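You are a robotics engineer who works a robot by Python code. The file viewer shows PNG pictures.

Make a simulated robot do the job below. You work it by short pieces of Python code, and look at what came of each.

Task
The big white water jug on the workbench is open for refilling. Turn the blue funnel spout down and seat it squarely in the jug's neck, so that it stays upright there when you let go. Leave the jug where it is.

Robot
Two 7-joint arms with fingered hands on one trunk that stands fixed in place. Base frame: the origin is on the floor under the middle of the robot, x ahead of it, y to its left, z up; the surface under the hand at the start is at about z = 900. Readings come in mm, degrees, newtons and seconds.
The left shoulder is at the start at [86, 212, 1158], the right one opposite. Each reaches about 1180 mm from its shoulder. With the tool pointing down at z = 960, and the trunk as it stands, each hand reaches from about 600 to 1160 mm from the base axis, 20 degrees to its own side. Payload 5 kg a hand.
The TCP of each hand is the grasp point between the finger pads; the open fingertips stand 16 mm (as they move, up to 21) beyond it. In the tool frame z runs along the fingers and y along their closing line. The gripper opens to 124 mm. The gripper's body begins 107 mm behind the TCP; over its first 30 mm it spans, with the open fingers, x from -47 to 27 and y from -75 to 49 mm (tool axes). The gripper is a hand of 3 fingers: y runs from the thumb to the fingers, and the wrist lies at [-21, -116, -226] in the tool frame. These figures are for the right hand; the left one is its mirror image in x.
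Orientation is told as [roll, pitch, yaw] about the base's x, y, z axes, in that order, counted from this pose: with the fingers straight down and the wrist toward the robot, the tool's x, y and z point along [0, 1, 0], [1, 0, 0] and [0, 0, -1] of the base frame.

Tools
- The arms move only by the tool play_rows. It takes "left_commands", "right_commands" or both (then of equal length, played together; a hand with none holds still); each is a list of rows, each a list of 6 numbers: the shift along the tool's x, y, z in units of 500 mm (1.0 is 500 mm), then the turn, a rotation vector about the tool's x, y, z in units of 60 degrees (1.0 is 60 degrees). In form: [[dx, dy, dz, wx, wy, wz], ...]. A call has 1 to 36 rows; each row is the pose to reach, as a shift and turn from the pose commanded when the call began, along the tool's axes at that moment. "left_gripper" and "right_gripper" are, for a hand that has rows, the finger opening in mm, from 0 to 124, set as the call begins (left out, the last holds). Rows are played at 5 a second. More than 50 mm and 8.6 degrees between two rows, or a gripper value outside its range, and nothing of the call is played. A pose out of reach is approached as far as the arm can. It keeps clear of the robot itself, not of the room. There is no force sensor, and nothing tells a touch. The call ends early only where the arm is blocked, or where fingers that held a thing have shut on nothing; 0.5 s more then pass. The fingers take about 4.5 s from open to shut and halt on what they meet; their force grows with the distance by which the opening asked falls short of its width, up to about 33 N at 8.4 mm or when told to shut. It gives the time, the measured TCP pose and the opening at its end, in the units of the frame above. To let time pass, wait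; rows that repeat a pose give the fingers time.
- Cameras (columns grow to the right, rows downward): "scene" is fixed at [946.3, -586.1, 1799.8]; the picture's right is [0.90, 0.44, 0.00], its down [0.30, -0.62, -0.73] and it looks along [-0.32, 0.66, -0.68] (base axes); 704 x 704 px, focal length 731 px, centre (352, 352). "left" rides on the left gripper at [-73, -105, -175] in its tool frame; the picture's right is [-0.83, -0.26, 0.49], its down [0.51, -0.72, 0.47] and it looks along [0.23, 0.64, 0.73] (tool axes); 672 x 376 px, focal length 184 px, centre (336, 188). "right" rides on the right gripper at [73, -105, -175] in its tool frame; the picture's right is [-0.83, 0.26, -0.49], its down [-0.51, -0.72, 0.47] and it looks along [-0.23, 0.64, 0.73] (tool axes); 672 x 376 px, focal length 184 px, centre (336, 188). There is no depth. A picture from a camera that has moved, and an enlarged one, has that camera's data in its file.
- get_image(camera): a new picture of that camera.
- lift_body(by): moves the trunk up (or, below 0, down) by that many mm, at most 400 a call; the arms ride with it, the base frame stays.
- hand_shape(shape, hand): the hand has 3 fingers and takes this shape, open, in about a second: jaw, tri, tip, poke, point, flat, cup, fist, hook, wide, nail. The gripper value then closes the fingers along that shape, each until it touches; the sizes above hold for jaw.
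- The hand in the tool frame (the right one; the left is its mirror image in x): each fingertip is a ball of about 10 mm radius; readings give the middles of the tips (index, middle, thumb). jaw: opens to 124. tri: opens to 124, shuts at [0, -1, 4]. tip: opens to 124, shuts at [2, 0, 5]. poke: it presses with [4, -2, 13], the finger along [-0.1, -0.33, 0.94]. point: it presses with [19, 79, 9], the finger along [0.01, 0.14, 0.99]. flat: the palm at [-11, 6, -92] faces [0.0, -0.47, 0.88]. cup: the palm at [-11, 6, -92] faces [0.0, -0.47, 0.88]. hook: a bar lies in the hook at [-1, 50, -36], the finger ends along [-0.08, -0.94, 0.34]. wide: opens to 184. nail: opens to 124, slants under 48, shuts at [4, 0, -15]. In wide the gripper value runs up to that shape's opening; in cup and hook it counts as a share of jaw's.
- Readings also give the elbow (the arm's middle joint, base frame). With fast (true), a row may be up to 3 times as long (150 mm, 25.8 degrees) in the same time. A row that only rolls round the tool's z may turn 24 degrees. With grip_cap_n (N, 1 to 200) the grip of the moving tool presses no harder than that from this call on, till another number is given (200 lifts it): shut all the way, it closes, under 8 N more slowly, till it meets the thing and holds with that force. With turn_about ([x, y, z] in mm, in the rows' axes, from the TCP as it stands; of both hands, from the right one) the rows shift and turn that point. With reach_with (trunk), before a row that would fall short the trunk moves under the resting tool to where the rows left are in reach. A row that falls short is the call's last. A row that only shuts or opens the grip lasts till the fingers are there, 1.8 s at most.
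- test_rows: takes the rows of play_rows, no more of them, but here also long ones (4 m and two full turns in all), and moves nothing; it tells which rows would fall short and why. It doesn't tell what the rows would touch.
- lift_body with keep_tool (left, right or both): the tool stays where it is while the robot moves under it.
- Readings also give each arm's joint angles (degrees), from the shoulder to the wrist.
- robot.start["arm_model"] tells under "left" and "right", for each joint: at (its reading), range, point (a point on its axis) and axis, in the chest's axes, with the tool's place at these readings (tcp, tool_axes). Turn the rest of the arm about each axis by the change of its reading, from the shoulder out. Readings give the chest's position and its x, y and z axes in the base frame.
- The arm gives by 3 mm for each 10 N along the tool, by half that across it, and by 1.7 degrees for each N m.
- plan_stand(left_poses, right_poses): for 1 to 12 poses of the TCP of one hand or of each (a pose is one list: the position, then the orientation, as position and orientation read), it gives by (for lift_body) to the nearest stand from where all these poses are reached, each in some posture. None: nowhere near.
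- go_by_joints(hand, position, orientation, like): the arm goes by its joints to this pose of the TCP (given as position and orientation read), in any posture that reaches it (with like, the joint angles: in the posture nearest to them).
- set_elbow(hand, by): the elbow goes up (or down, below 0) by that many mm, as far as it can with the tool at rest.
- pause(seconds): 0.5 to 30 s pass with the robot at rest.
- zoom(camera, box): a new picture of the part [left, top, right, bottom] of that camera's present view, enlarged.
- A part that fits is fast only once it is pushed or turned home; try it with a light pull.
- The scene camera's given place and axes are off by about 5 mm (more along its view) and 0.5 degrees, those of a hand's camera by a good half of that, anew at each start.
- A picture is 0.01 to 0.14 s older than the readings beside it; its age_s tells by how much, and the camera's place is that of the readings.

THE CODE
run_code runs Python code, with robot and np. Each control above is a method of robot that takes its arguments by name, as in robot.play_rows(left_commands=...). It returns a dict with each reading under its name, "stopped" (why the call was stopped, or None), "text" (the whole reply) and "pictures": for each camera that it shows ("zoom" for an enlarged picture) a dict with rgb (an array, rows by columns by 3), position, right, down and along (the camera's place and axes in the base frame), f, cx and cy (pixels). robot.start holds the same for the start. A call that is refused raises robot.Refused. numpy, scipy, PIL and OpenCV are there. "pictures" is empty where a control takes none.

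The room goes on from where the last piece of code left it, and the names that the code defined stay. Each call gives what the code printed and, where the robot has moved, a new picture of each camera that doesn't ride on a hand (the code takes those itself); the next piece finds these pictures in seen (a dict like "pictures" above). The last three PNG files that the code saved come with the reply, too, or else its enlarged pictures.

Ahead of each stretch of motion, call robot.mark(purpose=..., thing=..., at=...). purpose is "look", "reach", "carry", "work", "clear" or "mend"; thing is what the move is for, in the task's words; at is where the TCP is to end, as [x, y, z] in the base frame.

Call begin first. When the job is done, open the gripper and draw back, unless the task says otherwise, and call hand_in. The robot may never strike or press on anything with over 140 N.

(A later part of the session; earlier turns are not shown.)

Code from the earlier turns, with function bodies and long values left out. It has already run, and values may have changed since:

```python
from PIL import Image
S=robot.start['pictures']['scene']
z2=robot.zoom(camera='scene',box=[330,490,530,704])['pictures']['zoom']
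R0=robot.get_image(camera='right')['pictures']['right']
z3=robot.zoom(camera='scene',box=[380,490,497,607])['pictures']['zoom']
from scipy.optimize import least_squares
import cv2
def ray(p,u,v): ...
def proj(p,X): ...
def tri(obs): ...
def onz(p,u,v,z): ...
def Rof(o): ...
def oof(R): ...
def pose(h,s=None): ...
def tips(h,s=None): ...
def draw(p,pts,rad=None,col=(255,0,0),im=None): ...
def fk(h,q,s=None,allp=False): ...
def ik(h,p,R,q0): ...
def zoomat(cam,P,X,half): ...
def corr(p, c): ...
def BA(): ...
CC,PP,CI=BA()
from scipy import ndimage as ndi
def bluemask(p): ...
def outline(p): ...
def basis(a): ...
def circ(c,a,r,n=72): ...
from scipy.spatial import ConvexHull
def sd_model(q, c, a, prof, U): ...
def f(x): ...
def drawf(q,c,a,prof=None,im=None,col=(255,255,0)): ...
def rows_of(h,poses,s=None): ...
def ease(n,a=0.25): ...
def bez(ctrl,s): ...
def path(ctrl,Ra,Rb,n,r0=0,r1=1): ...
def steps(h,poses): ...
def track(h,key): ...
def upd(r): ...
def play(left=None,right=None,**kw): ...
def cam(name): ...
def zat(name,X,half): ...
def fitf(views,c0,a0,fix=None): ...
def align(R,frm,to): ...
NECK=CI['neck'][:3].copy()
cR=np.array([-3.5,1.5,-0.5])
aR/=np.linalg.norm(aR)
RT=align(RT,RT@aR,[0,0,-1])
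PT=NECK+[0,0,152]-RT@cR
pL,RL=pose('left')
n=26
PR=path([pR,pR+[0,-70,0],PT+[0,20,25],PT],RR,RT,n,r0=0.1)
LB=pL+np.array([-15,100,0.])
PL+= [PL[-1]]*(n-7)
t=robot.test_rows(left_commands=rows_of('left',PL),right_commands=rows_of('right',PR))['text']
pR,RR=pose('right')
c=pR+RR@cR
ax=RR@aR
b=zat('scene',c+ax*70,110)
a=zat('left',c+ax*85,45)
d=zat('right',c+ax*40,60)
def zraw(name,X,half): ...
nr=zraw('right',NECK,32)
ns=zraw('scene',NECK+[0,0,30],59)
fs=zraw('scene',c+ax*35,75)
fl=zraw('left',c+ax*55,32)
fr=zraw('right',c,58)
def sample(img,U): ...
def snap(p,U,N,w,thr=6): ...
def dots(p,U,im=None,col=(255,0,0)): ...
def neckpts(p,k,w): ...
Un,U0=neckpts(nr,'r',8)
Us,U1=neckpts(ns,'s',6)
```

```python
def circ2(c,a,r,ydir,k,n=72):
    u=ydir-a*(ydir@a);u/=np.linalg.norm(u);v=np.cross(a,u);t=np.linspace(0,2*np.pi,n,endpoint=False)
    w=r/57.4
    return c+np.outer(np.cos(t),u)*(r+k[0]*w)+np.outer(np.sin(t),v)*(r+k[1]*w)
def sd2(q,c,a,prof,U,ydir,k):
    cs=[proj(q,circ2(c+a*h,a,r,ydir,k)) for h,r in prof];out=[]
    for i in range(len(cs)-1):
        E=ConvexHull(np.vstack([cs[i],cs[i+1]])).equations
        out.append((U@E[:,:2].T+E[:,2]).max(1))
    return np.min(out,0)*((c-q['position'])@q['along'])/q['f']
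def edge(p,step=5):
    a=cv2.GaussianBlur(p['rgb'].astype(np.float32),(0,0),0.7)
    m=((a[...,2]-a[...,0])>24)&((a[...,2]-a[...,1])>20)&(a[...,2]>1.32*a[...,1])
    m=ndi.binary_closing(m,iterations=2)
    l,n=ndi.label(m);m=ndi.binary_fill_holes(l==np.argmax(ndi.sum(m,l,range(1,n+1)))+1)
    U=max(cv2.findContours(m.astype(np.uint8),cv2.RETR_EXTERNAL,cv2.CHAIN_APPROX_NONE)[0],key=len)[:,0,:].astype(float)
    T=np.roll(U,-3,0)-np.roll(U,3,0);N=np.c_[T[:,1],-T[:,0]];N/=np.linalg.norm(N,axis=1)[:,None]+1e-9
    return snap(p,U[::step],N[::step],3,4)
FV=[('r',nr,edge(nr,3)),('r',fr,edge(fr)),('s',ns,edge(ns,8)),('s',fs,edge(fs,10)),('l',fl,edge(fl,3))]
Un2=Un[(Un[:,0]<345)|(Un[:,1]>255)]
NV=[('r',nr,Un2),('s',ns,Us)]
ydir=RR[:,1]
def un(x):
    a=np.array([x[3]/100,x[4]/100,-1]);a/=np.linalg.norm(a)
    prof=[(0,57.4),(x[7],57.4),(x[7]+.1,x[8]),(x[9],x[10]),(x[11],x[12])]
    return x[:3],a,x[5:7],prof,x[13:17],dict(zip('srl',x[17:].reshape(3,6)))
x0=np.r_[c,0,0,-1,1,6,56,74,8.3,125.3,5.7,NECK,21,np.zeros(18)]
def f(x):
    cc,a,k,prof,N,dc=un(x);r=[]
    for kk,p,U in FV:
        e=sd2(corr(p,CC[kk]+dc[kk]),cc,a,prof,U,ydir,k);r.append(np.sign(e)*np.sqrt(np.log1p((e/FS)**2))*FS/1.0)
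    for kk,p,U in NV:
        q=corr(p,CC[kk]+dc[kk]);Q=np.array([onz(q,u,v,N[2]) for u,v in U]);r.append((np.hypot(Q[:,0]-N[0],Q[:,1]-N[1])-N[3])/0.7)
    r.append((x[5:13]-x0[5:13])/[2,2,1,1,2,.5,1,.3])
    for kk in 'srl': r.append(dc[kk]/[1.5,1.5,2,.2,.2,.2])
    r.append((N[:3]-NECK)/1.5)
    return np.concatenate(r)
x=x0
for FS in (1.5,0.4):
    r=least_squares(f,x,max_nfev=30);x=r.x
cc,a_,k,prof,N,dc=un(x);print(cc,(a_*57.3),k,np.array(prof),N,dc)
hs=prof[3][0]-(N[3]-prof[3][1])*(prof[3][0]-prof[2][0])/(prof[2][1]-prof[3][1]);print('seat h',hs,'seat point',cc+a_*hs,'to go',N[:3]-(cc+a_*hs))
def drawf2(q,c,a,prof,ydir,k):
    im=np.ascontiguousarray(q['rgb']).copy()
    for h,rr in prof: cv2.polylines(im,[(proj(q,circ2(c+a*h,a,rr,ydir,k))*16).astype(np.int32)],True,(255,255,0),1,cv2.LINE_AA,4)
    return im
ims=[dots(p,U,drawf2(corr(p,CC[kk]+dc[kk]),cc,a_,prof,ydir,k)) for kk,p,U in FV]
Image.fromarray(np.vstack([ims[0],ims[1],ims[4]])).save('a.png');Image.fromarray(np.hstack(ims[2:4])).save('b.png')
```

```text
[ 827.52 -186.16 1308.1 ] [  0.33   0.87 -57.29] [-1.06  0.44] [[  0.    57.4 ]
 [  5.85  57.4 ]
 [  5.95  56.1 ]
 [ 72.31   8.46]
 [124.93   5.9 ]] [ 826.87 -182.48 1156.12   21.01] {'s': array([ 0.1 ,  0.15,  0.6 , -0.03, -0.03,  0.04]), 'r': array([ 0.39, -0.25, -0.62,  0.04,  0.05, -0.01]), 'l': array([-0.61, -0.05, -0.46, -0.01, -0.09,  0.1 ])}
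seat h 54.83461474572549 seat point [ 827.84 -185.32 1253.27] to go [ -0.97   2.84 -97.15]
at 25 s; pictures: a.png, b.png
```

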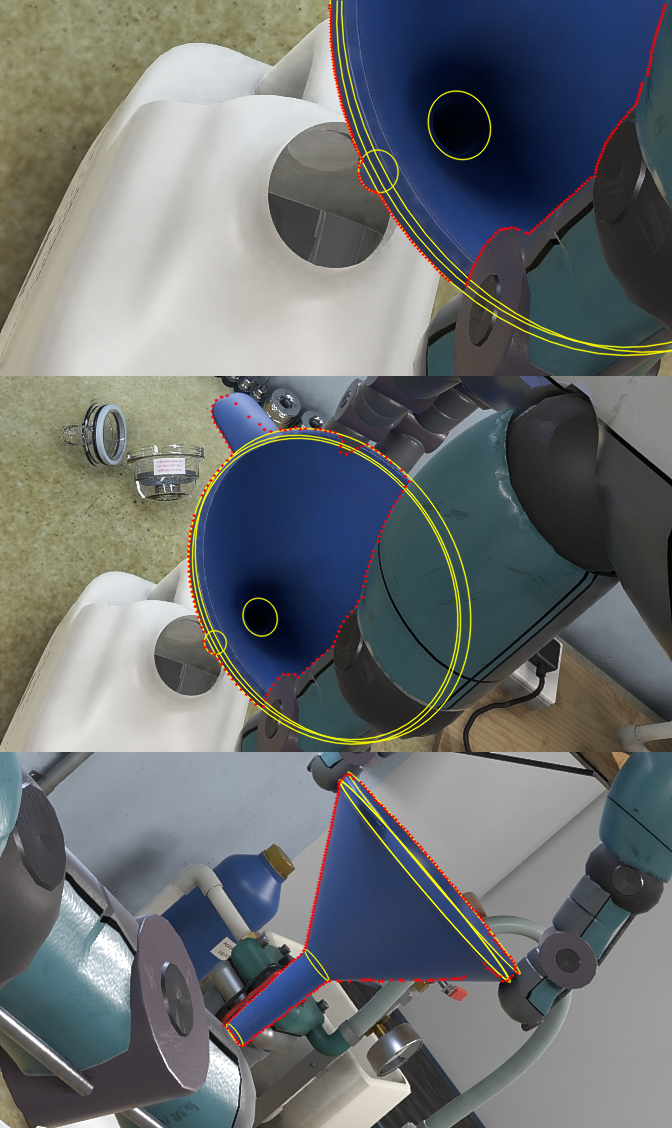

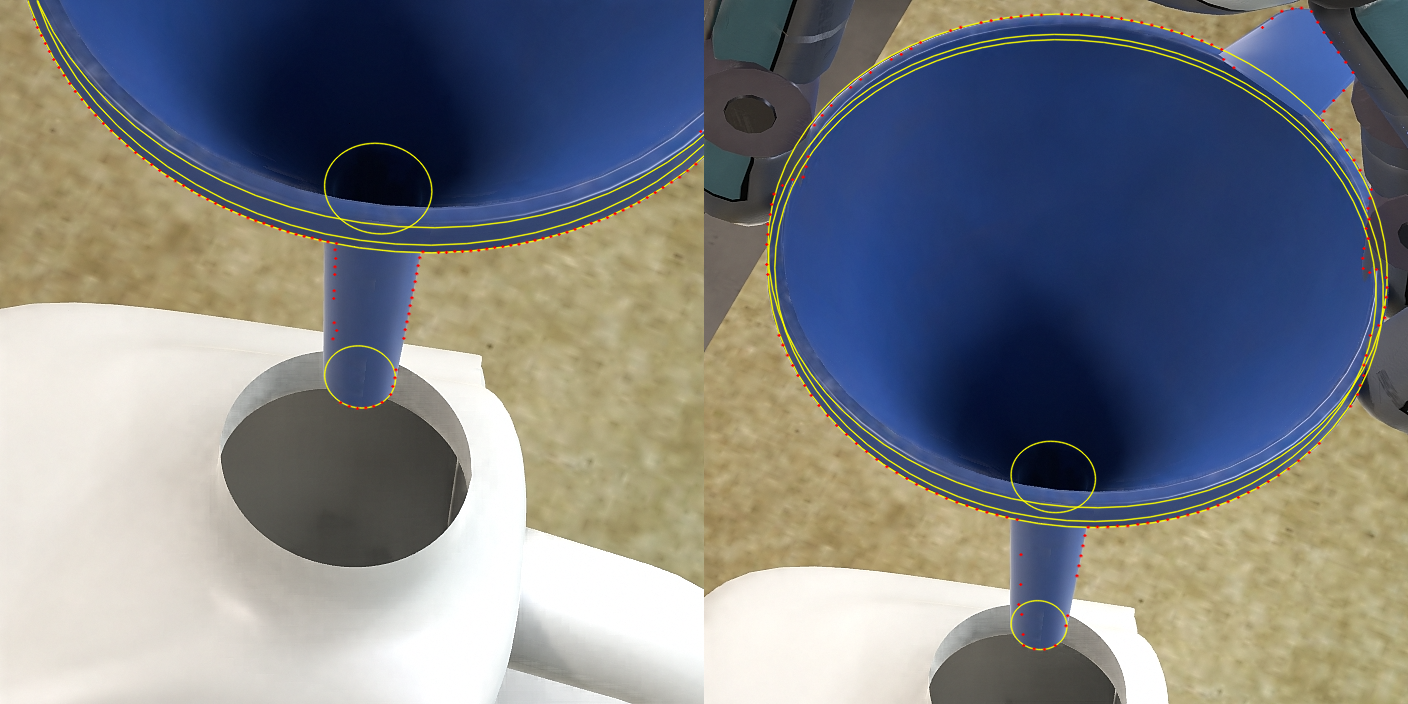

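```python
for kk in 'srl': CC[kk]=CC[kk]+dc[kk]
PROF=prof;KEL=k.copy();NECK=N[:3].copy()
pR,RR=pose('right');cR=RR.T@(cc-pR);aR=RR.T@a_;print(cR,aR)
RT=align(RR,a_,[0,0,-1]);SEAT=NECK+[0,0,hs]-RT@cR;print(SEAT,oof(RT))
robot.mark(purpose='carry',thing='blue funnel',at=list(map(float,SEAT)))
play(right=path([pR,SEAT+[0,0,70],SEAT+[0,0,40],SEAT+[0,0,8]],RR,RT,12,r1=0.5))
def fit2(FV,c0,a0,k,ydir):
    def un(x):
        a=np.array([x[3]/100,x[4]/100,-1]);return x[:3],a/np.linalg.norm(a)
    def f(x):
        cc,a=un(x);return np.concatenate([sd2(corr(p,CC[kk]),cc,a,PROF,U,ydir,k) for kk,p,U in FV])
    x=np.r_[c0,-a0[:2]/a0[2]*100]
    for s in (2,.8,.35): r=least_squares(f,x,loss='cauchy',f_scale=s);x=r.x
    cc,a=un(x);print('mouth',cc,'tilt deg',np.degrees(a[:2]),'seat point - neck',cc+a*hs-NECK,'inl',(np.abs(r.fun)<.6).mean().round(2));return cc,a
def look(c0,a0,k):
    ns=zraw('scene',c0+a0*30,70);fl=zraw('left',c0+a0*25,32);fr=zraw('right',c0,58)
    FV=[('r',fr,edge(fr,4)),('s',ns,edge(ns,8)),('l',fl,edge(fl,3))];yd=pose('right')[1][:,1]
    cc,a=fit2(FV,c0,a0,k,yd)
    ims=[dots(p,U,drawf2(corr(p,CC[kk]),cc,a,PROF,yd,k)) for kk,p,U in FV]
    Image.fromarray(np.hstack([np.vstack([ims[0],ims[2]]),np.pad(ims[1],((0,48),(0,0),(0,0)))])).save('a.png')
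    return cc,a,FV
pR,RR=pose('right');print('by readings',pR+RR@(cR+aR*hs)-NECK,np.degrees((RR@aR)[:2]))
cc,a_,FV1=look(pR+RR@cR,RR@aR,KEL)
```

```text
[-6.85  2.31 -1.55] [ 0.02 -0.    1.  ]
[ 823.44 -176.15 1209.28] [-1.   -0.23  9.81]
R steps (np.float64(9.100968991173625), np.float64(0.23542418963771317))
clock: 27.5
left_position: [786.2, 196.3, 1300.9]
left_orientation: [-90.1, -15.1, 0.2]
left_grip_width: 117.5
left_shape: tri
left_fingertips: [[-12.9, 69.2, 4.9], [11.6, 69.7, 5.0], [0.9, -71.1, 3.0]]
left_joint angles: [82.0, 46.6, -17.3, 101.9, 107.4, -39.8, 47.2]
left_elbow: [362.6, 551.3, 963.4]
right_position: [825.1, -174.4, 1217.6]
right_orientation: [-1.1, -0.3, 9.9]
right_grip_width: 95.4
right_shape: jaw
right_fingertips: [[8.5, 57.1, 4.4], [-16.6, 55.6, 3.7], [-0.7, -56.3, 4.0]]
right_joint angles: [-10.3, 141.2, 56.1, 92.8, 101.4, -58.6, 39.2]
right_elbow: [365.2, -489.5, 1434.1]
right joints allow a turn about the tool's z of: [50.0, -90.0]
trunk travel left (down, up): [-352.0, 212.0]
chest position: [69.7, 0.5, 1168.2]
chest axes: [[0.8435, 0.0001, -0.5372], [0.0001, 1.0, 0.0002], [0.5372, -0.0002, 0.8435]]
stopped in row 12 (right hand): the held thing left the tool; the commanded pose is now the measured one
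by readings [1.76 1.68 8.34] [ 0.09 -0.08]
Traceback (most recent call last):
  File "code22", line 24, in <module>
    cc,a_,FV1=look(pR+RR@cR,RR@aR,KEL)
              ~~~~^^^^^^^^^^^^^^^^^^^^
  File "code22", line 18, in look
    FV=[('r',fr,edge(fr,4)),('s',ns,edge(ns,8)),('l',fl,edge(fl,3))];yd=pose('right')[1][:,1]
                                    ~~~~^^^^^^
  File "code21", line 16, in edge
    l,n=ndi.label(m);m=ndi.binary_fill_holes(l==np.argmax(ndi.sum(m,l,range(1,n+1)))+1)
                                                ~~~~~~~~~^^^^^^^^^^^^^^^^^^^^^^^^^^^
ValueError: attempt to get argmax of an empty sequence
at 28 s; pictures: scene, 110_zoom.png, 112_zoom.png, 114_zoom.png
```

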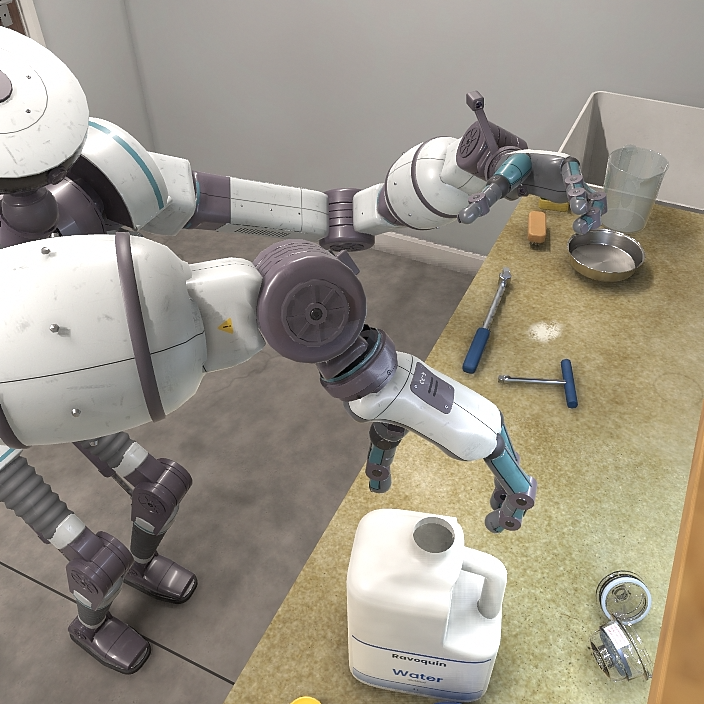

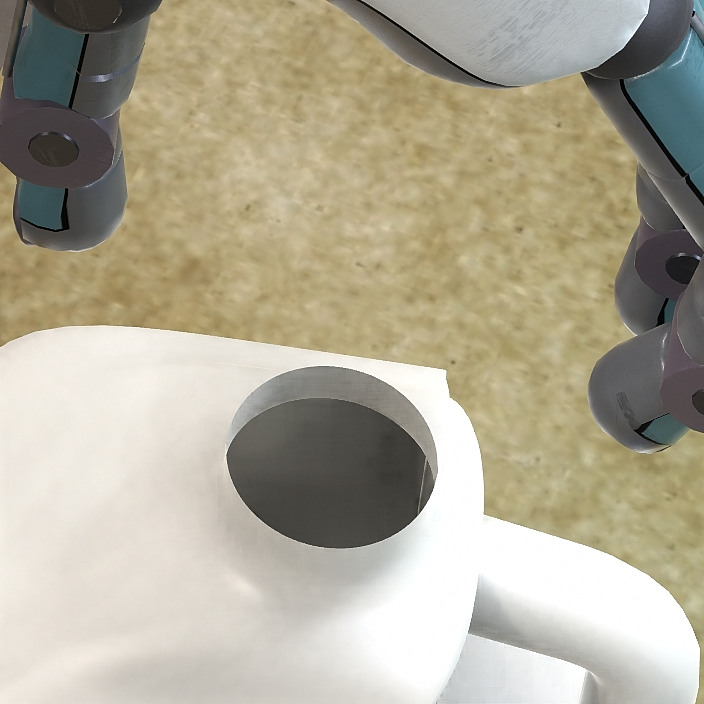

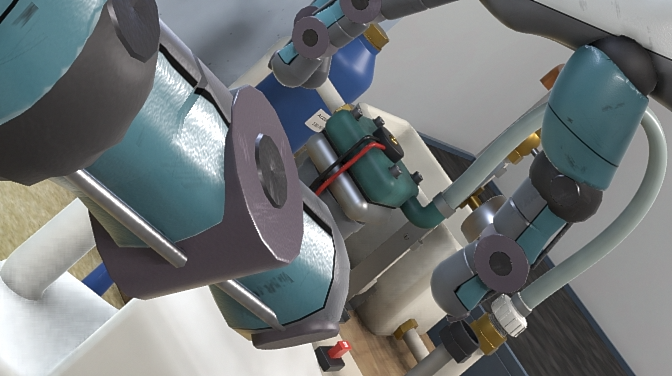

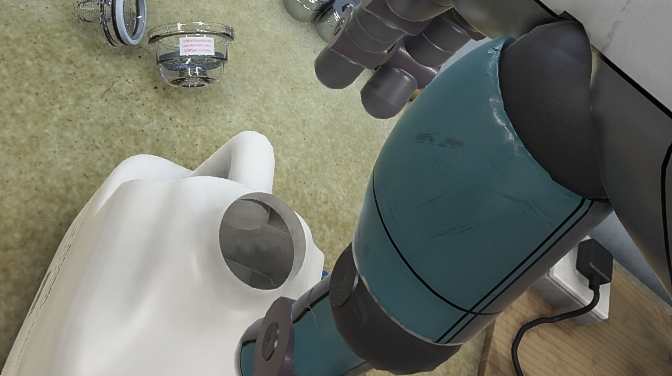

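```python
R2=cam('right');L2=cam('left');S2=cam('scene')
Image.fromarray(R2['rgb']).resize((1680,940),Image.LANCZOS).save('a.png')
Image.fromarray(L2['rgb']).resize((1680,940),Image.LANCZOS).save('b.png')
Image.fromarray(np.hstack([S2['rgb'],np.clip(np.abs(S2['rgb'].astype(int)-S['rgb'])*3,0,255).astype(np.uint8)])).save('c.png')
```

```text
at 28 s; pictures: a.png, b.png, c.png
```

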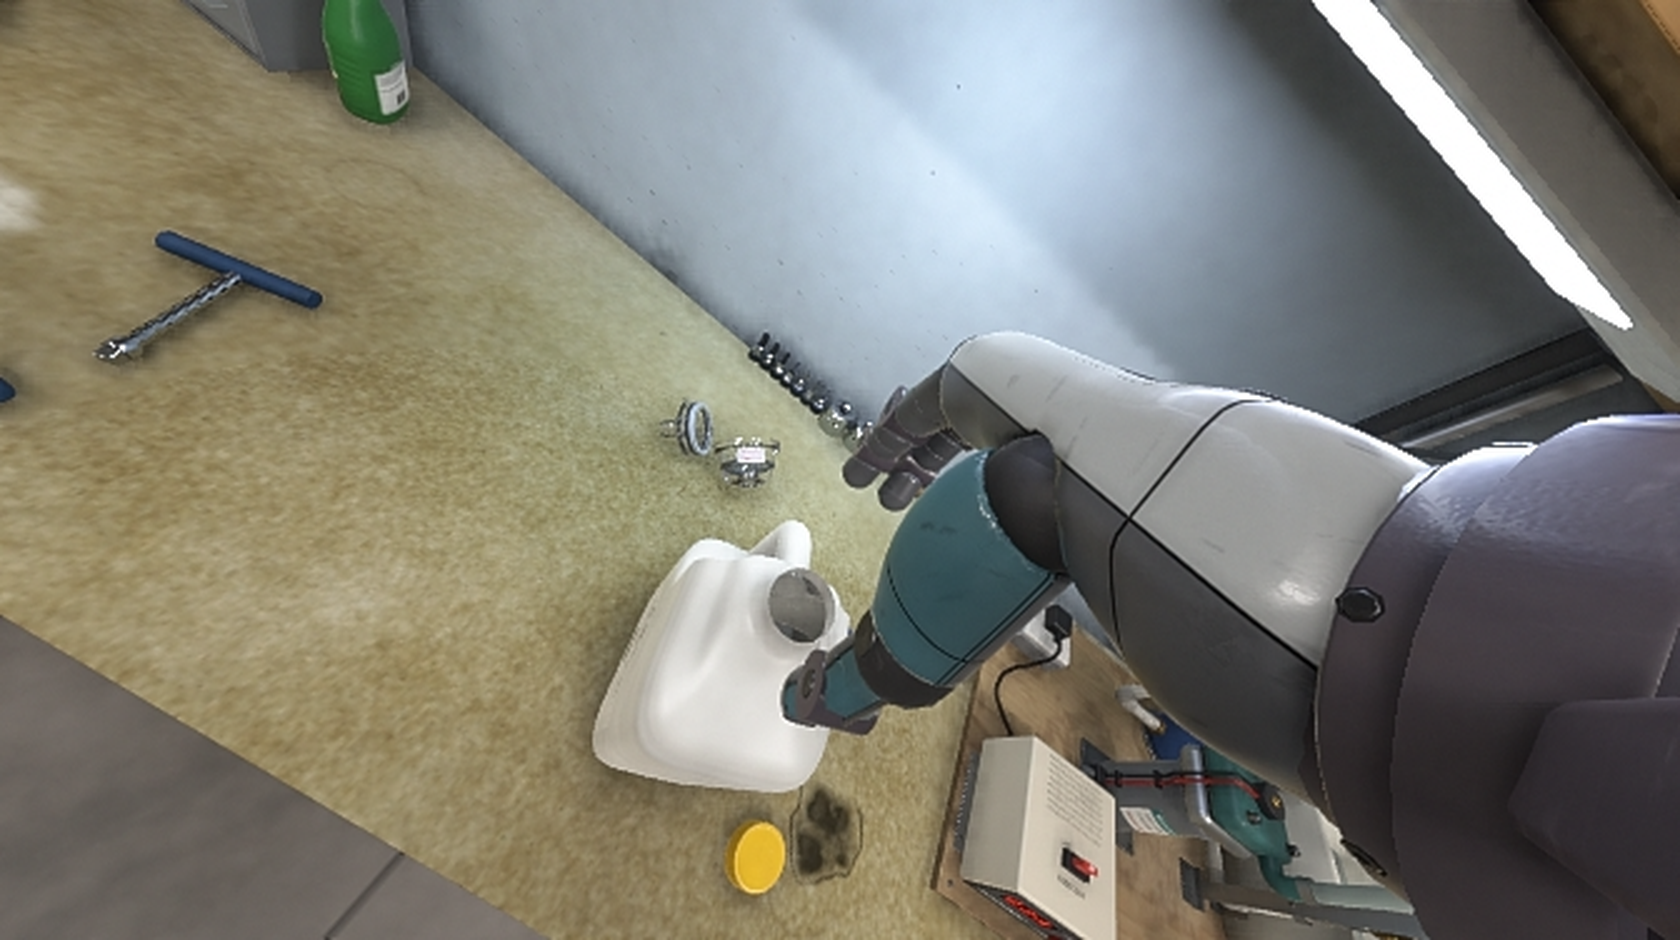

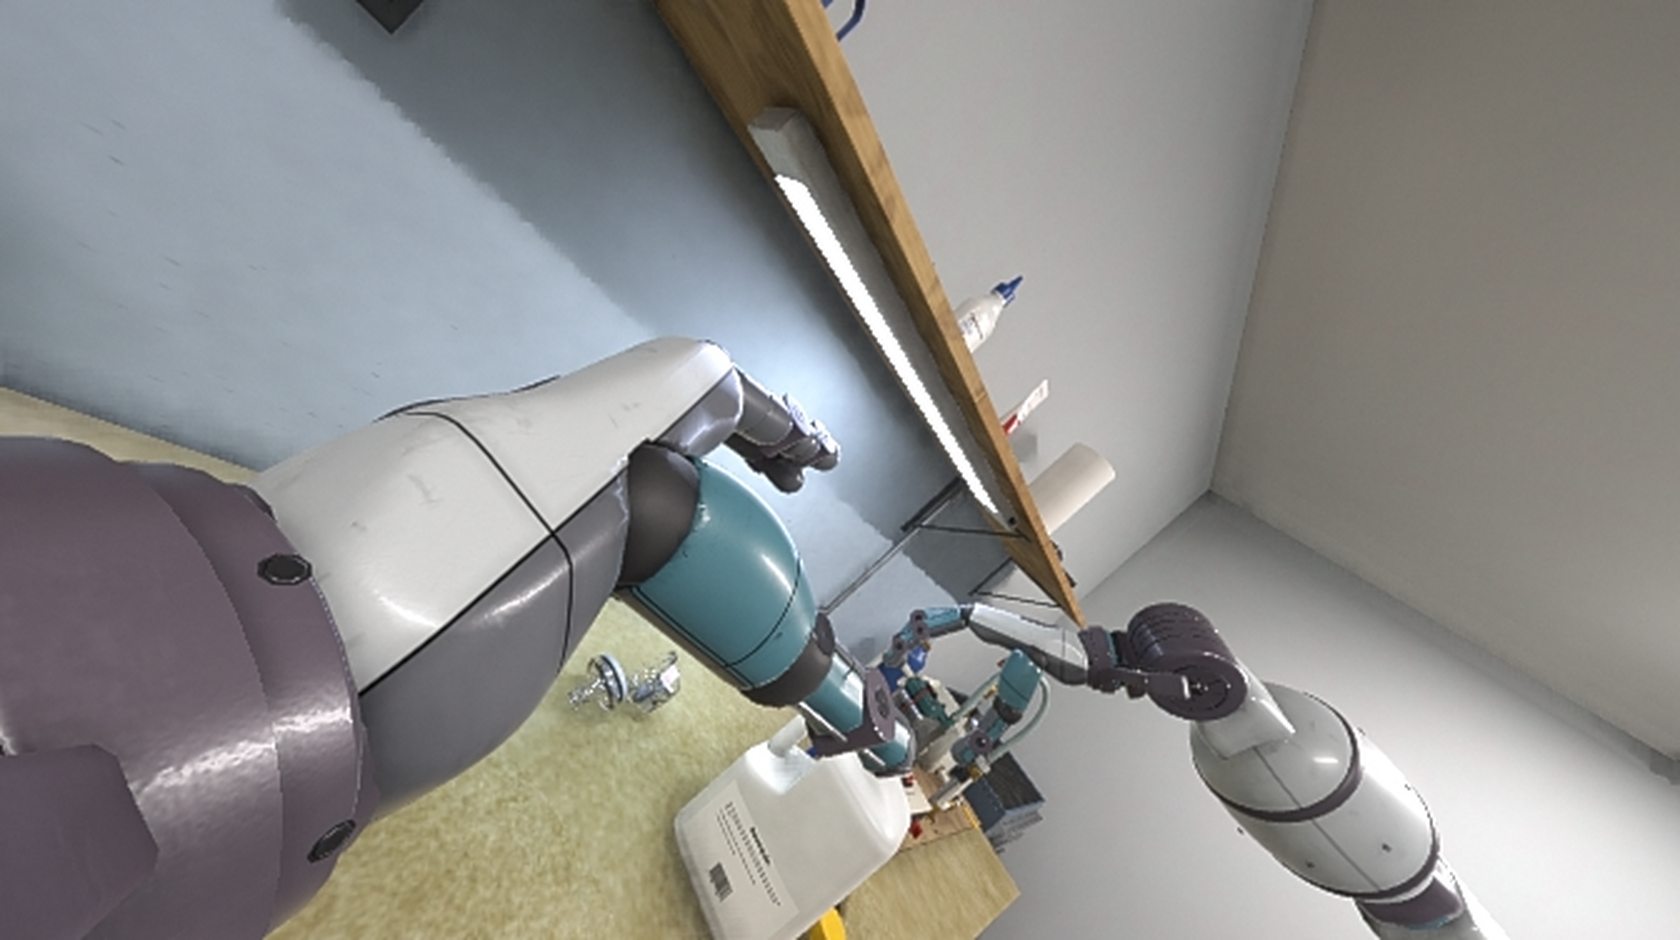

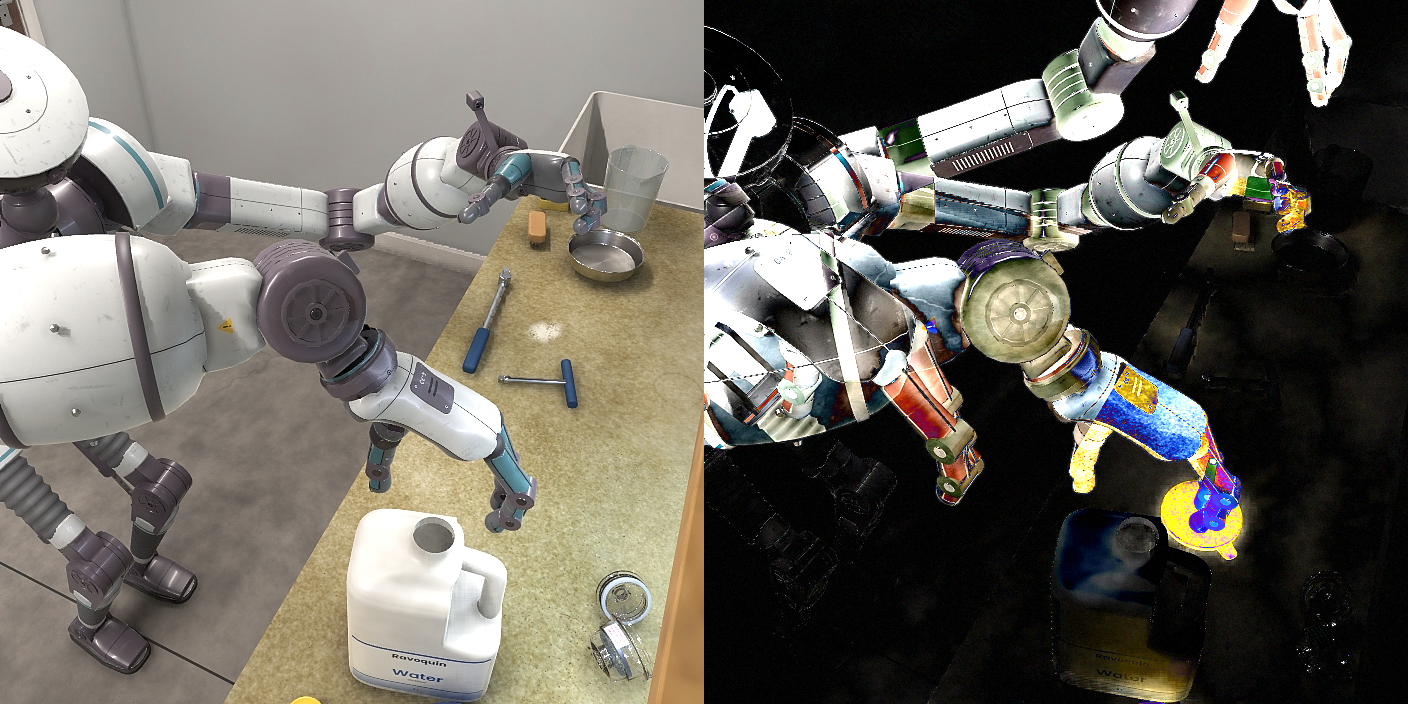

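```python
qa=corr(robot.zoom(camera='right',box=[290,225,402,288])['pictures']['zoom'],CC['r'])
qb=corr(robot.zoom(camera='left',box=[275,270,387,333])['pictures']['zoom'],CC['l'])
r=robot.zoom(camera='scene',box=[400,504,600,704]);print(r['text']);qc=corr(r['pictures']['zoom'],CC['s'])
Image.fromarray(np.hstack([np.vstack([qa['rgb'],qb['rgb']]),np.pad(qc['rgb'],((0,48),(0,0),(0,0)))])).save('a.png')
print('cap',onz(R2,757/2.5,857/2.5,912))
print('board',onz(R2,932/2.5,890/2.5,900),onz(R2,975/2.5,675/2.5,900))
print('jug foot',[onz(S2,u,v,900) for u,v in [(355,672),(370,685),(475,701),(490,695)]],onz(R2,594/2.5,745/2.5,900))
print('sliver',onz(R2,851/2.5,633/2.5,900),onz(R2,851/2.5,633/2.5,960),onz(L2,815/2.5,752/2.5,900),onz(L2,815/2.5,752/2.5,960))
def rect(q,x0=600,x1=1300,y0=-800,y1=100,z=900,s=1):
    xs=np.arange(x1,x0,-1/s);ys=np.arange(y1,y0,-1/s);X,Y=np.meshgrid(xs,ys,indexing='ij')
    U=proj(q,np.stack([X,Y,np.full_like(X,z)],-1)).astype(np.float32)
    im=cv2.remap(np.ascontiguousarray(q['rgb']),U[...,0],U[...,1],cv2.INTER_CUBIC)
    for x in range(int(np.ceil(x0/100))*100,x1,100):
        cv2.line(im,(0,int((x1-x)*s)),(im.shape[1],int((x1-x)*s)),(255,255,255),1);cv2.putText(im,str(x),(2,int((x1-x)*s)-3),0,.45,(255,0,0))
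    for y in range(int(np.ceil(y0/100))*100,y1,100):
        cv2.line(im,(int((y1-y)*s),0),(int((y1-y)*s),im.shape[0]),(255,255,255),1);cv2.putText(im,str(y),(int((y1-y)*s)+2,12),0,.45,(255,0,0))
    return im
Image.fromarray(np.hstack([rect(corr(R0,CC['r'])),rect(R2)])).save('b.png')
```

```text
3.52 times; it has an f, cx and cy of its own
cap [ 741.27 -323.23  912.  ]
board [ 797.12 -517.09  900.  ] [1031.52 -513.36  900.  ]
jug foot [array([ 764.96, -244.27,  900.  ]), array([ 788.04, -250.55,  900.  ]), array([ 908.06, -213.94,  900.  ]), array([ 921.89, -199.68,  900.  ])] [ 744.23 -154.42  900.  ]
sliver [ 968.77 -323.94  900.  ] [ 936.67 -298.71  960.  ] [ 983.28 -507.64  900.  ] [ 940.71 -389.21  960.  ]
at 28 s; pictures: a.png, b.png
```

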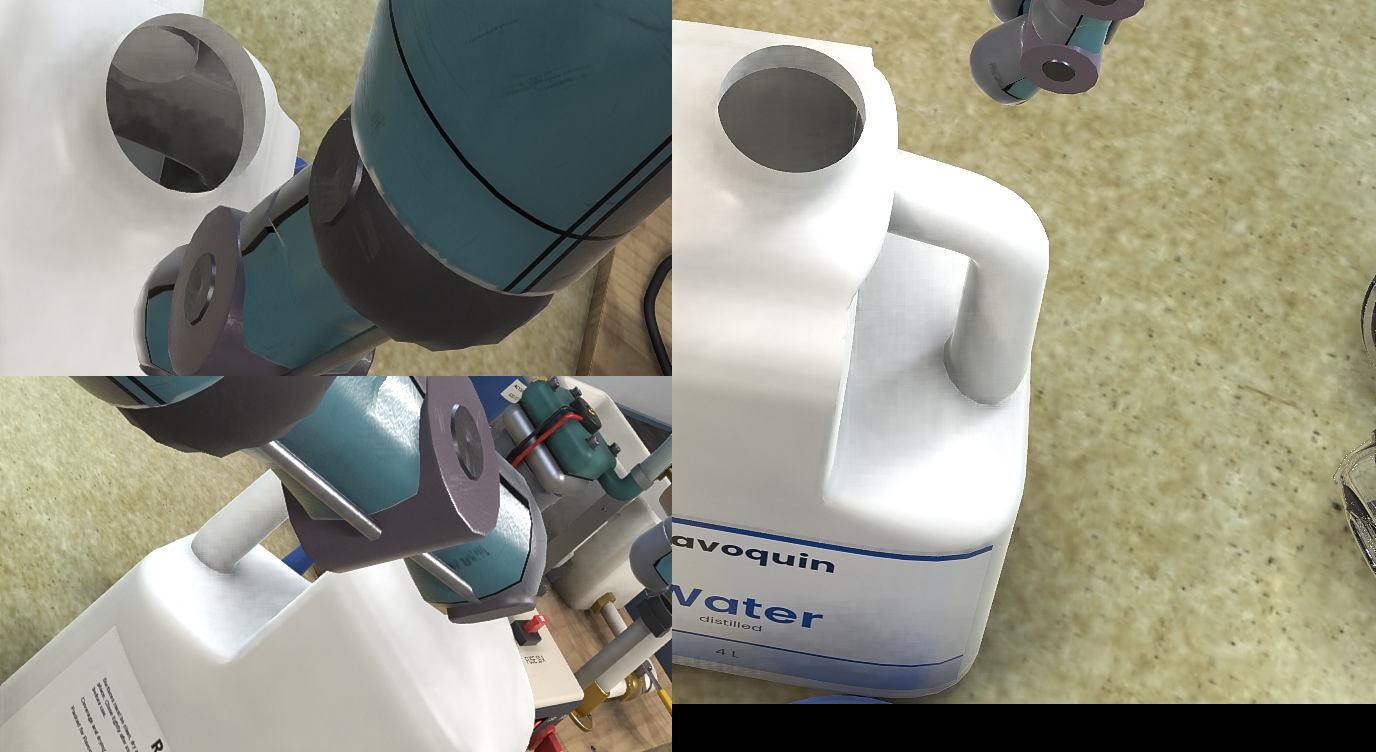

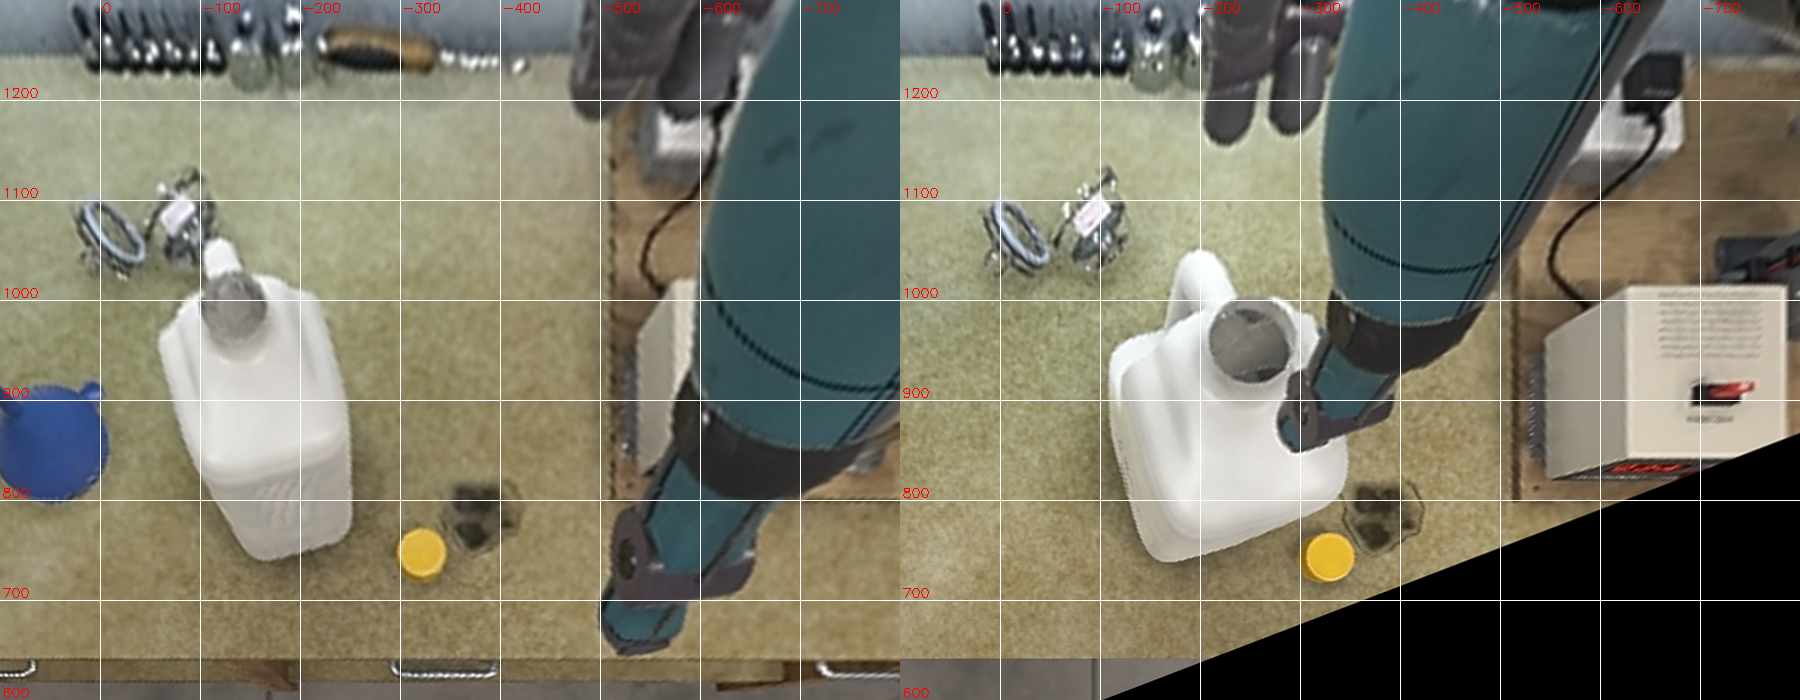

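```python
z3b=robot.zoom(camera='scene',box=[380,490,497,607])['pictures']['zoom']
for p in (z3,z3b):
    U,_=neckpts(p,'s',6);Q=np.array([onz(corr(p,CC['s']),u,v,NECK[2]) for u,v in U])
    print('neck',least_squares(lambda a:np.hypot(Q[:,0]-a[0],Q[:,1]-a[1])-a[2],[827,-182,21],loss='cauchy',f_scale=.1).x)
T=np.array([895,-305,1205.]);RT=Rof([0,0,35])
robot.mark(purpose='mend',thing='blue funnel',at=list(map(float,T)))
upd(robot.hand_shape(shape='tri',hand='right'))
pR,RR=pose('right')
PR=path([pR,(pR+T)/2+[0,0,15],T],RR,RT,10)
t=robot.test_rows(right_commands=rows_of('right',PR))['text'];assert 'every row is in reach' in t,t
play(right=PR,right_gripper=45)
R3=cam('right');g=zraw('right',np.array([900,-285,950.]),40)
Image.fromarray(R3['rgb']).resize((1344,752),Image.LANCZOS).save('a.png')
Image.fromarray(g['rgb']).resize((1344,752),Image.LANCZOS).save('b.png')
```

```text
neck [ 826.81 -182.49   21.07]
neck [ 826.84 -182.49   21.07]
clock: 28.7
left_position: [785.9, 196.7, 1301.1]
left_orientation: [-90.1, -15.1, 0.2]
left_grip_width: 117.5
left_shape: tri
left_fingertips: [[-12.9, 69.2, 4.9], [11.6, 69.7, 5.0], [0.9, -71.1, 3.0]]
left_joint angles: [82.0, 46.6, -17.2, 101.9, 107.4, -39.8, 47.2]
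left_elbow: [362.6, 551.3, 963.4]
right_position: [825.0, -174.3, 1217.8]
right_orientation: [-1.1, -0.3, 9.9]
right_grip_width: 116.0
right_shape: tri
right_fingertips: [[12.0, 65.5, 6.0], [-11.9, 72.6, 4.3], [-0.3, -71.9, 2.2]]
right_joint angles: [-10.3, 141.2, 56.1, 92.7, 101.4, -58.6, 39.2]
right_elbow: [365.1, -489.0, 1433.5]
trunk travel left (down, up): [-352.0, 212.0]
chest position: [69.4, 0.8, 1168.2]
chest axes: [[0.8436, 0.0, -0.5369], [0.0, 1.0, 0.0], [0.5369, 0.0, 0.8436]]
R steps (np.float64(18.30562867817346), np.float64(3.070762449329035))
clock: 31.2
left_position: [785.8, 196.7, 1301.2]
left_orientation: [-90.1, -15.2, 0.2]
left_grip_width: 117.5
left_shape: tri
left_fingertips: [[-12.9, 69.2, 4.9], [11.6, 69.7, 5.0], [0.9, -71.1, 3.0]]
left_joint angles: [82.0, 46.6, -17.2, 101.9, 107.4, -39.8, 47.2]
left_elbow: [362.6, 551.3, 963.4]
right_position: [896.3, -305.8, 1204.8]
right_orientation: [0.1, -0.1, 35.1]
right_grip_width: 45.8
right_shape: tri
right_fingertips: [[12.4, 31.5, 4.4], [-11.2, 31.6, 5.4], [0.3, -33.1, 3.2]]
right_joint angles: [-24.1, 135.5, 66.7, 69.9, 120.1, -62.9, -14.3]
right_elbow: [399.1, -526.5, 1350.1]
right joints allow a turn about the tool's z of: [100.0, -40.0]
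trunk travel left (down, up): [-352.0, 212.0]
chest position: [69.3, 0.9, 1168.2]
chest axes: [[0.8437, -0.0001, -0.5368], [0.0, 1.0, -0.0001], [0.5368, 0.0001, 0.8437]]
at 31 s; pictures: scene, a.png, b.png
```

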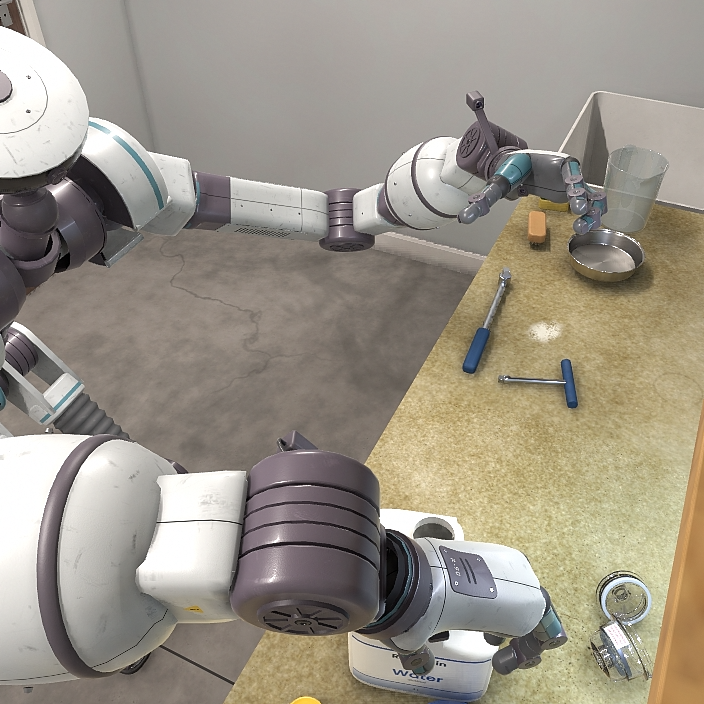

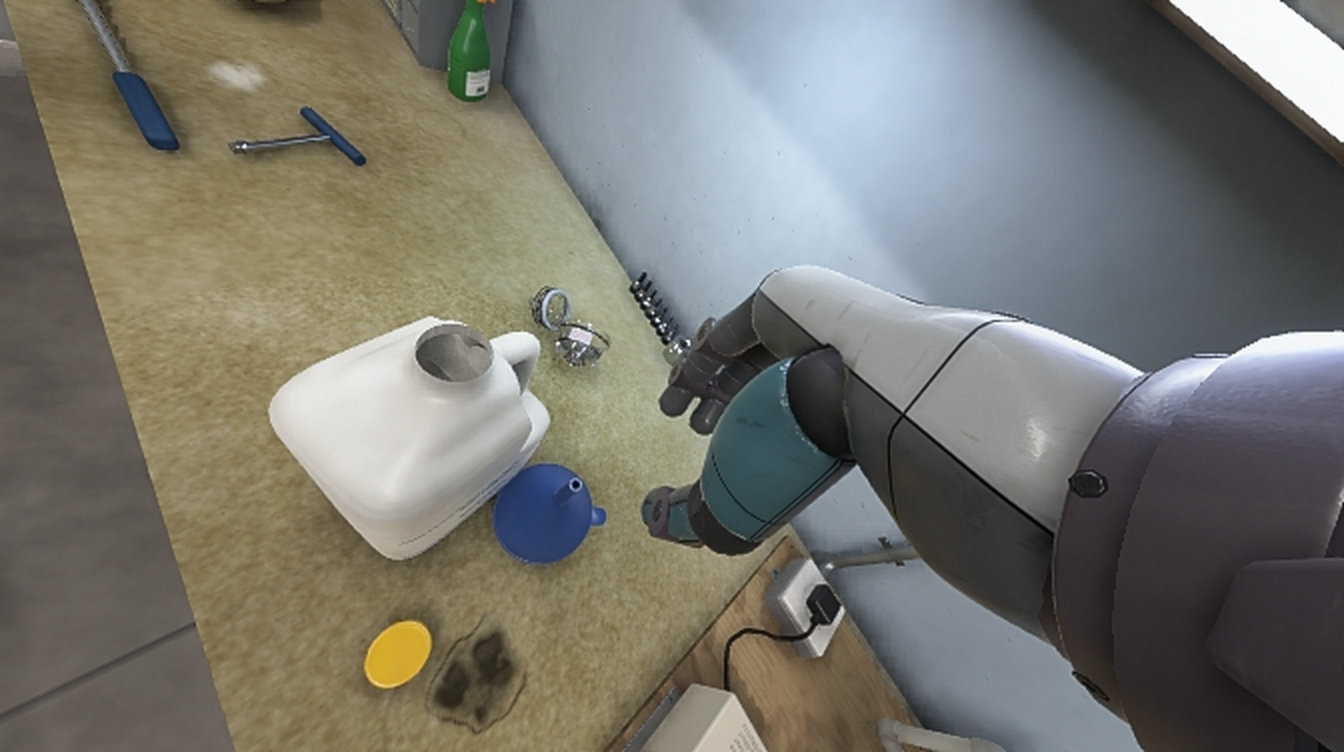

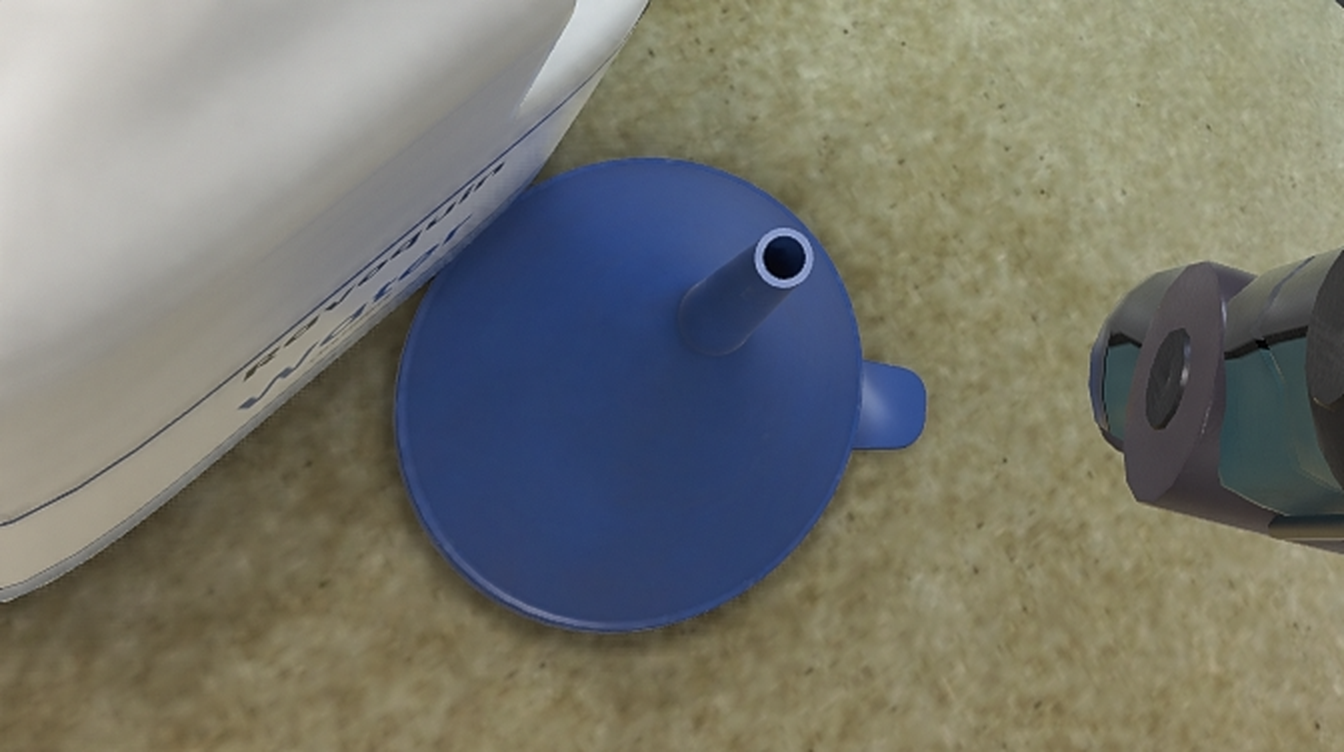

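```python
gq=corr(g,CC['r']);U=edge(g,3)
r=least_squares(lambda x:sd_model(gq,np.array([x[0],x[1],900.]),np.array([0,0,1.]),PROF,U),[900,-285],loss='cauchy',f_scale=1.0);F1=np.r_[r.x,900];print(F1,(np.abs(r.fun)<.7).mean())
print('tip',onz(gq,784/2,258/2,1025),'tab',onz(gq,926/2,408/2,901)-F1)
fitf([(gq,U)],F1,[0,0,1])
for u,v in [(0,602),(200,462),(400,300),(530,185),(600,80)]:
    print([onz(gq,u/2,v/2,z)[:2] for z in (910,960)])
# jug box guess
ang=np.radians(17);ju=np.array([np.cos(ang),np.sin(ang),0]);jv=np.array([-np.sin(ang),np.cos(ang),0]);J0=np.r_[NECK[:2],0]
def box(q,im,u0,u1,w,z0,z1):
    P=np.array([J0+ju*u+jv*v+[0,0,z] for z in (z0,z1) for u,v in((u0,-w),(u1,-w),(u1,w),(u0,w))]);Q=(proj(q,P)*16).astype(int)
    for i,j in [(0,1),(1,2),(2,3),(3,0),(4,5),(5,6),(6,7),(7,4),(0,4),(1,5),(2,6),(3,7)]: cv2.line(im,tuple(map(int,Q[i])),tuple(map(int,Q[j])),(255,0,0),1,cv2.LINE_AA,4)
    return im
ims=[]
for q in (R3,corr(z2,CC['s'])):
    im=np.ascontiguousarray(q['rgb']).copy();box(q,im,-78,88,56,900,1020);box(q,im,-78,32,56,1020,1115);ims.append(im)
Image.fromarray(ims[0][130:350,110:360]).resize((1000,880),Image.LANCZOS).save('a.png');Image.fromarray(ims[1]).save('b.png')
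print('funnel in jug axes',(F1-J0)@ju,(F1-J0)@jv)
print('box top',tri([(R2,983/2.5,740/2.5),(R3,690/2,686/2)]))
```

```text
[ 906.43 -278.37  900.  ] 0.6794871794871795
tip [ 905.46 -278.74 1025.  ] tab [ 62.45 -46.28   1.  ]
fit [ 905.12 -278.54  905.07] [0.0634, 0.033, 0.9974] inliers 0.77
[array([ 773.19, -251.61]), array([ 772.38, -257.36])]
[array([ 813.78, -245.19]), array([ 808.66, -251.62])]
[array([ 863.34, -232.88]), array([ 852.95, -240.62])]
[array([ 901.75, -221.32]), array([ 887.29, -230.29])]
[array([ 929.93, -203.7 ]), array([ 912.47, -214.54])]
funnel in jug axes 48.04905736371547 -114.9551490651897
box top (array([ 954.12, -533.7 ,  914.14]), [1.0, 1.0])
at 31 s; pictures: a.png, b.png
```

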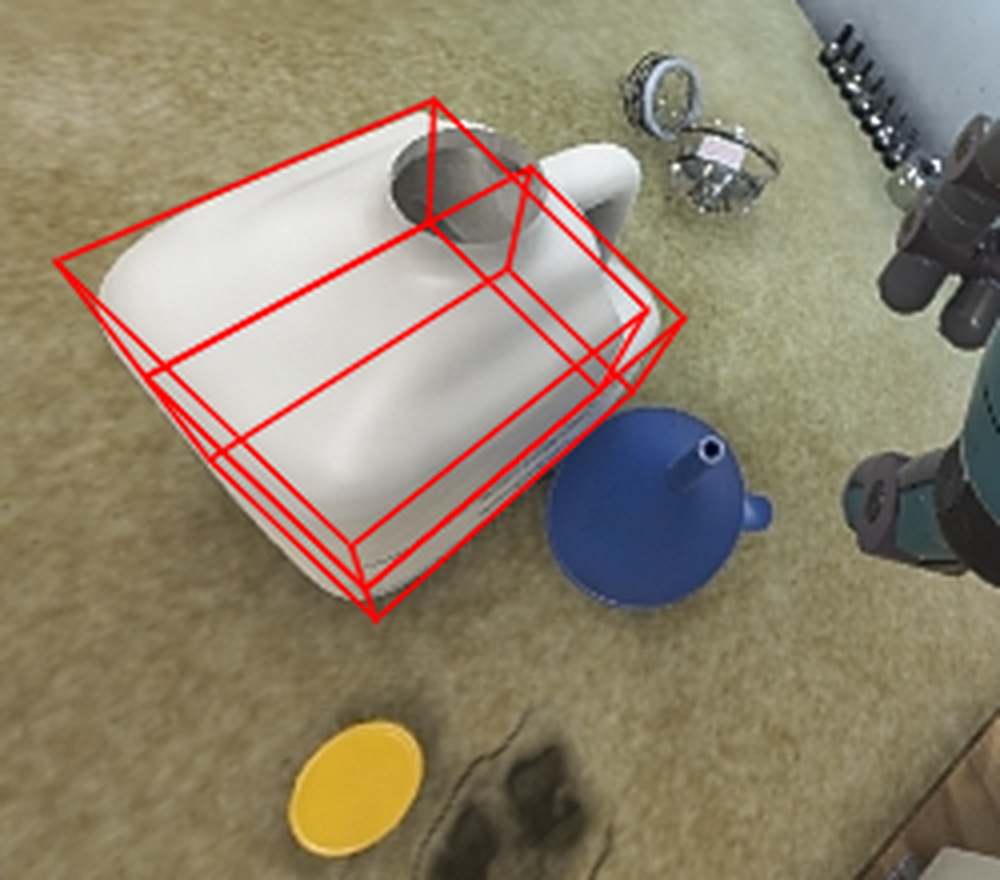

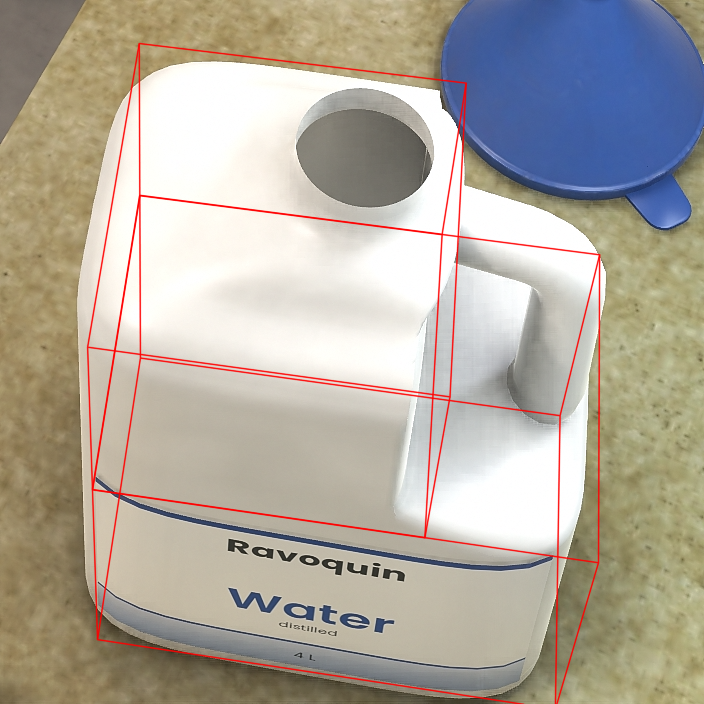

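```python
F1=np.array([905.8,-278.6,900.])
RT=Rof([0,0,27]);G=np.r_[F1[:2],992.]-RT[:,1]*0.5
robot.mark(purpose='mend',thing='blue funnel',at=list(map(float,G)))
pR,RR=pose('right')
PR=path([pR,G+[0,0,150]-jv*12,G+[0,0,110],G+[0,0,62]],RR,RT,11,r1=0.7)
t=robot.test_rows(right_commands=rows_of('right',PR+[(G,RT)]))['text'];assert 'every row is in reach' in t,t
play(right=PR)
def onbench():
    g=zraw('right',F1+[0,0,70],62);gq=corr(g,CC['r']);U=edge(g,3)
    r=least_squares(lambda x:sd_model(gq,np.array([x[0],x[1],900.]),np.array([0,0,1.]),PROF,U),F1[:2],loss='cauchy',f_scale=.7);F=np.r_[r.x,900];print(F,(np.abs(r.fun)<.7).mean())
    Image.fromarray(draw(gq,tips('right'),10,im=drawf(gq,F,[0,0,1.]))).resize((1344,752),Image.LANCZOS).save('a.png');return F
F2=onbench()
```

```text
R steps (np.float64(17.133206429785975), np.float64(1.5869543104477633))
clock: 33.9
left_position: [785.8, 196.8, 1301.2]
left_orientation: [-90.1, -15.2, 0.2]
left_grip_width: 117.5
left_shape: tri
left_fingertips: [[-12.9, 69.2, 4.9], [11.6, 69.7, 5.0], [0.9, -71.1, 3.0]]
left_joint angles: [81.9, 46.6, -17.2, 101.9, 107.5, -39.8, 47.2]
left_elbow: [364.3, 551.7, 968.9]
right_position: [904.4, -277.4, 1054.0]
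right_orientation: [0.0, -0.2, 26.9]
right_grip_width: 45.8
right_shape: tri
right_fingertips: [[12.4, 31.5, 4.4], [-11.2, 31.6, 5.4], [0.3, -33.1, 3.2]]
right_joint angles: [-29.3, 134.2, 59.3, 81.1, 109.0, -46.8, 2.8]
right_elbow: [410.2, -534.8, 1312.9]
right joints allow a turn about the tool's z of: [90.0, -60.0]
trunk travel left (down, up): [-352.0, 212.0]
chest position: [68.7, 0.2, 1168.8]
chest axes: [[0.8441, 0.0, -0.5363], [0.0, 1.0, -0.0001], [0.5363, 0.0001, 0.8441]]
[ 906.62 -278.99  900.  ] 0.6947368421052632
at 34 s; pictures: scene, a.png
```

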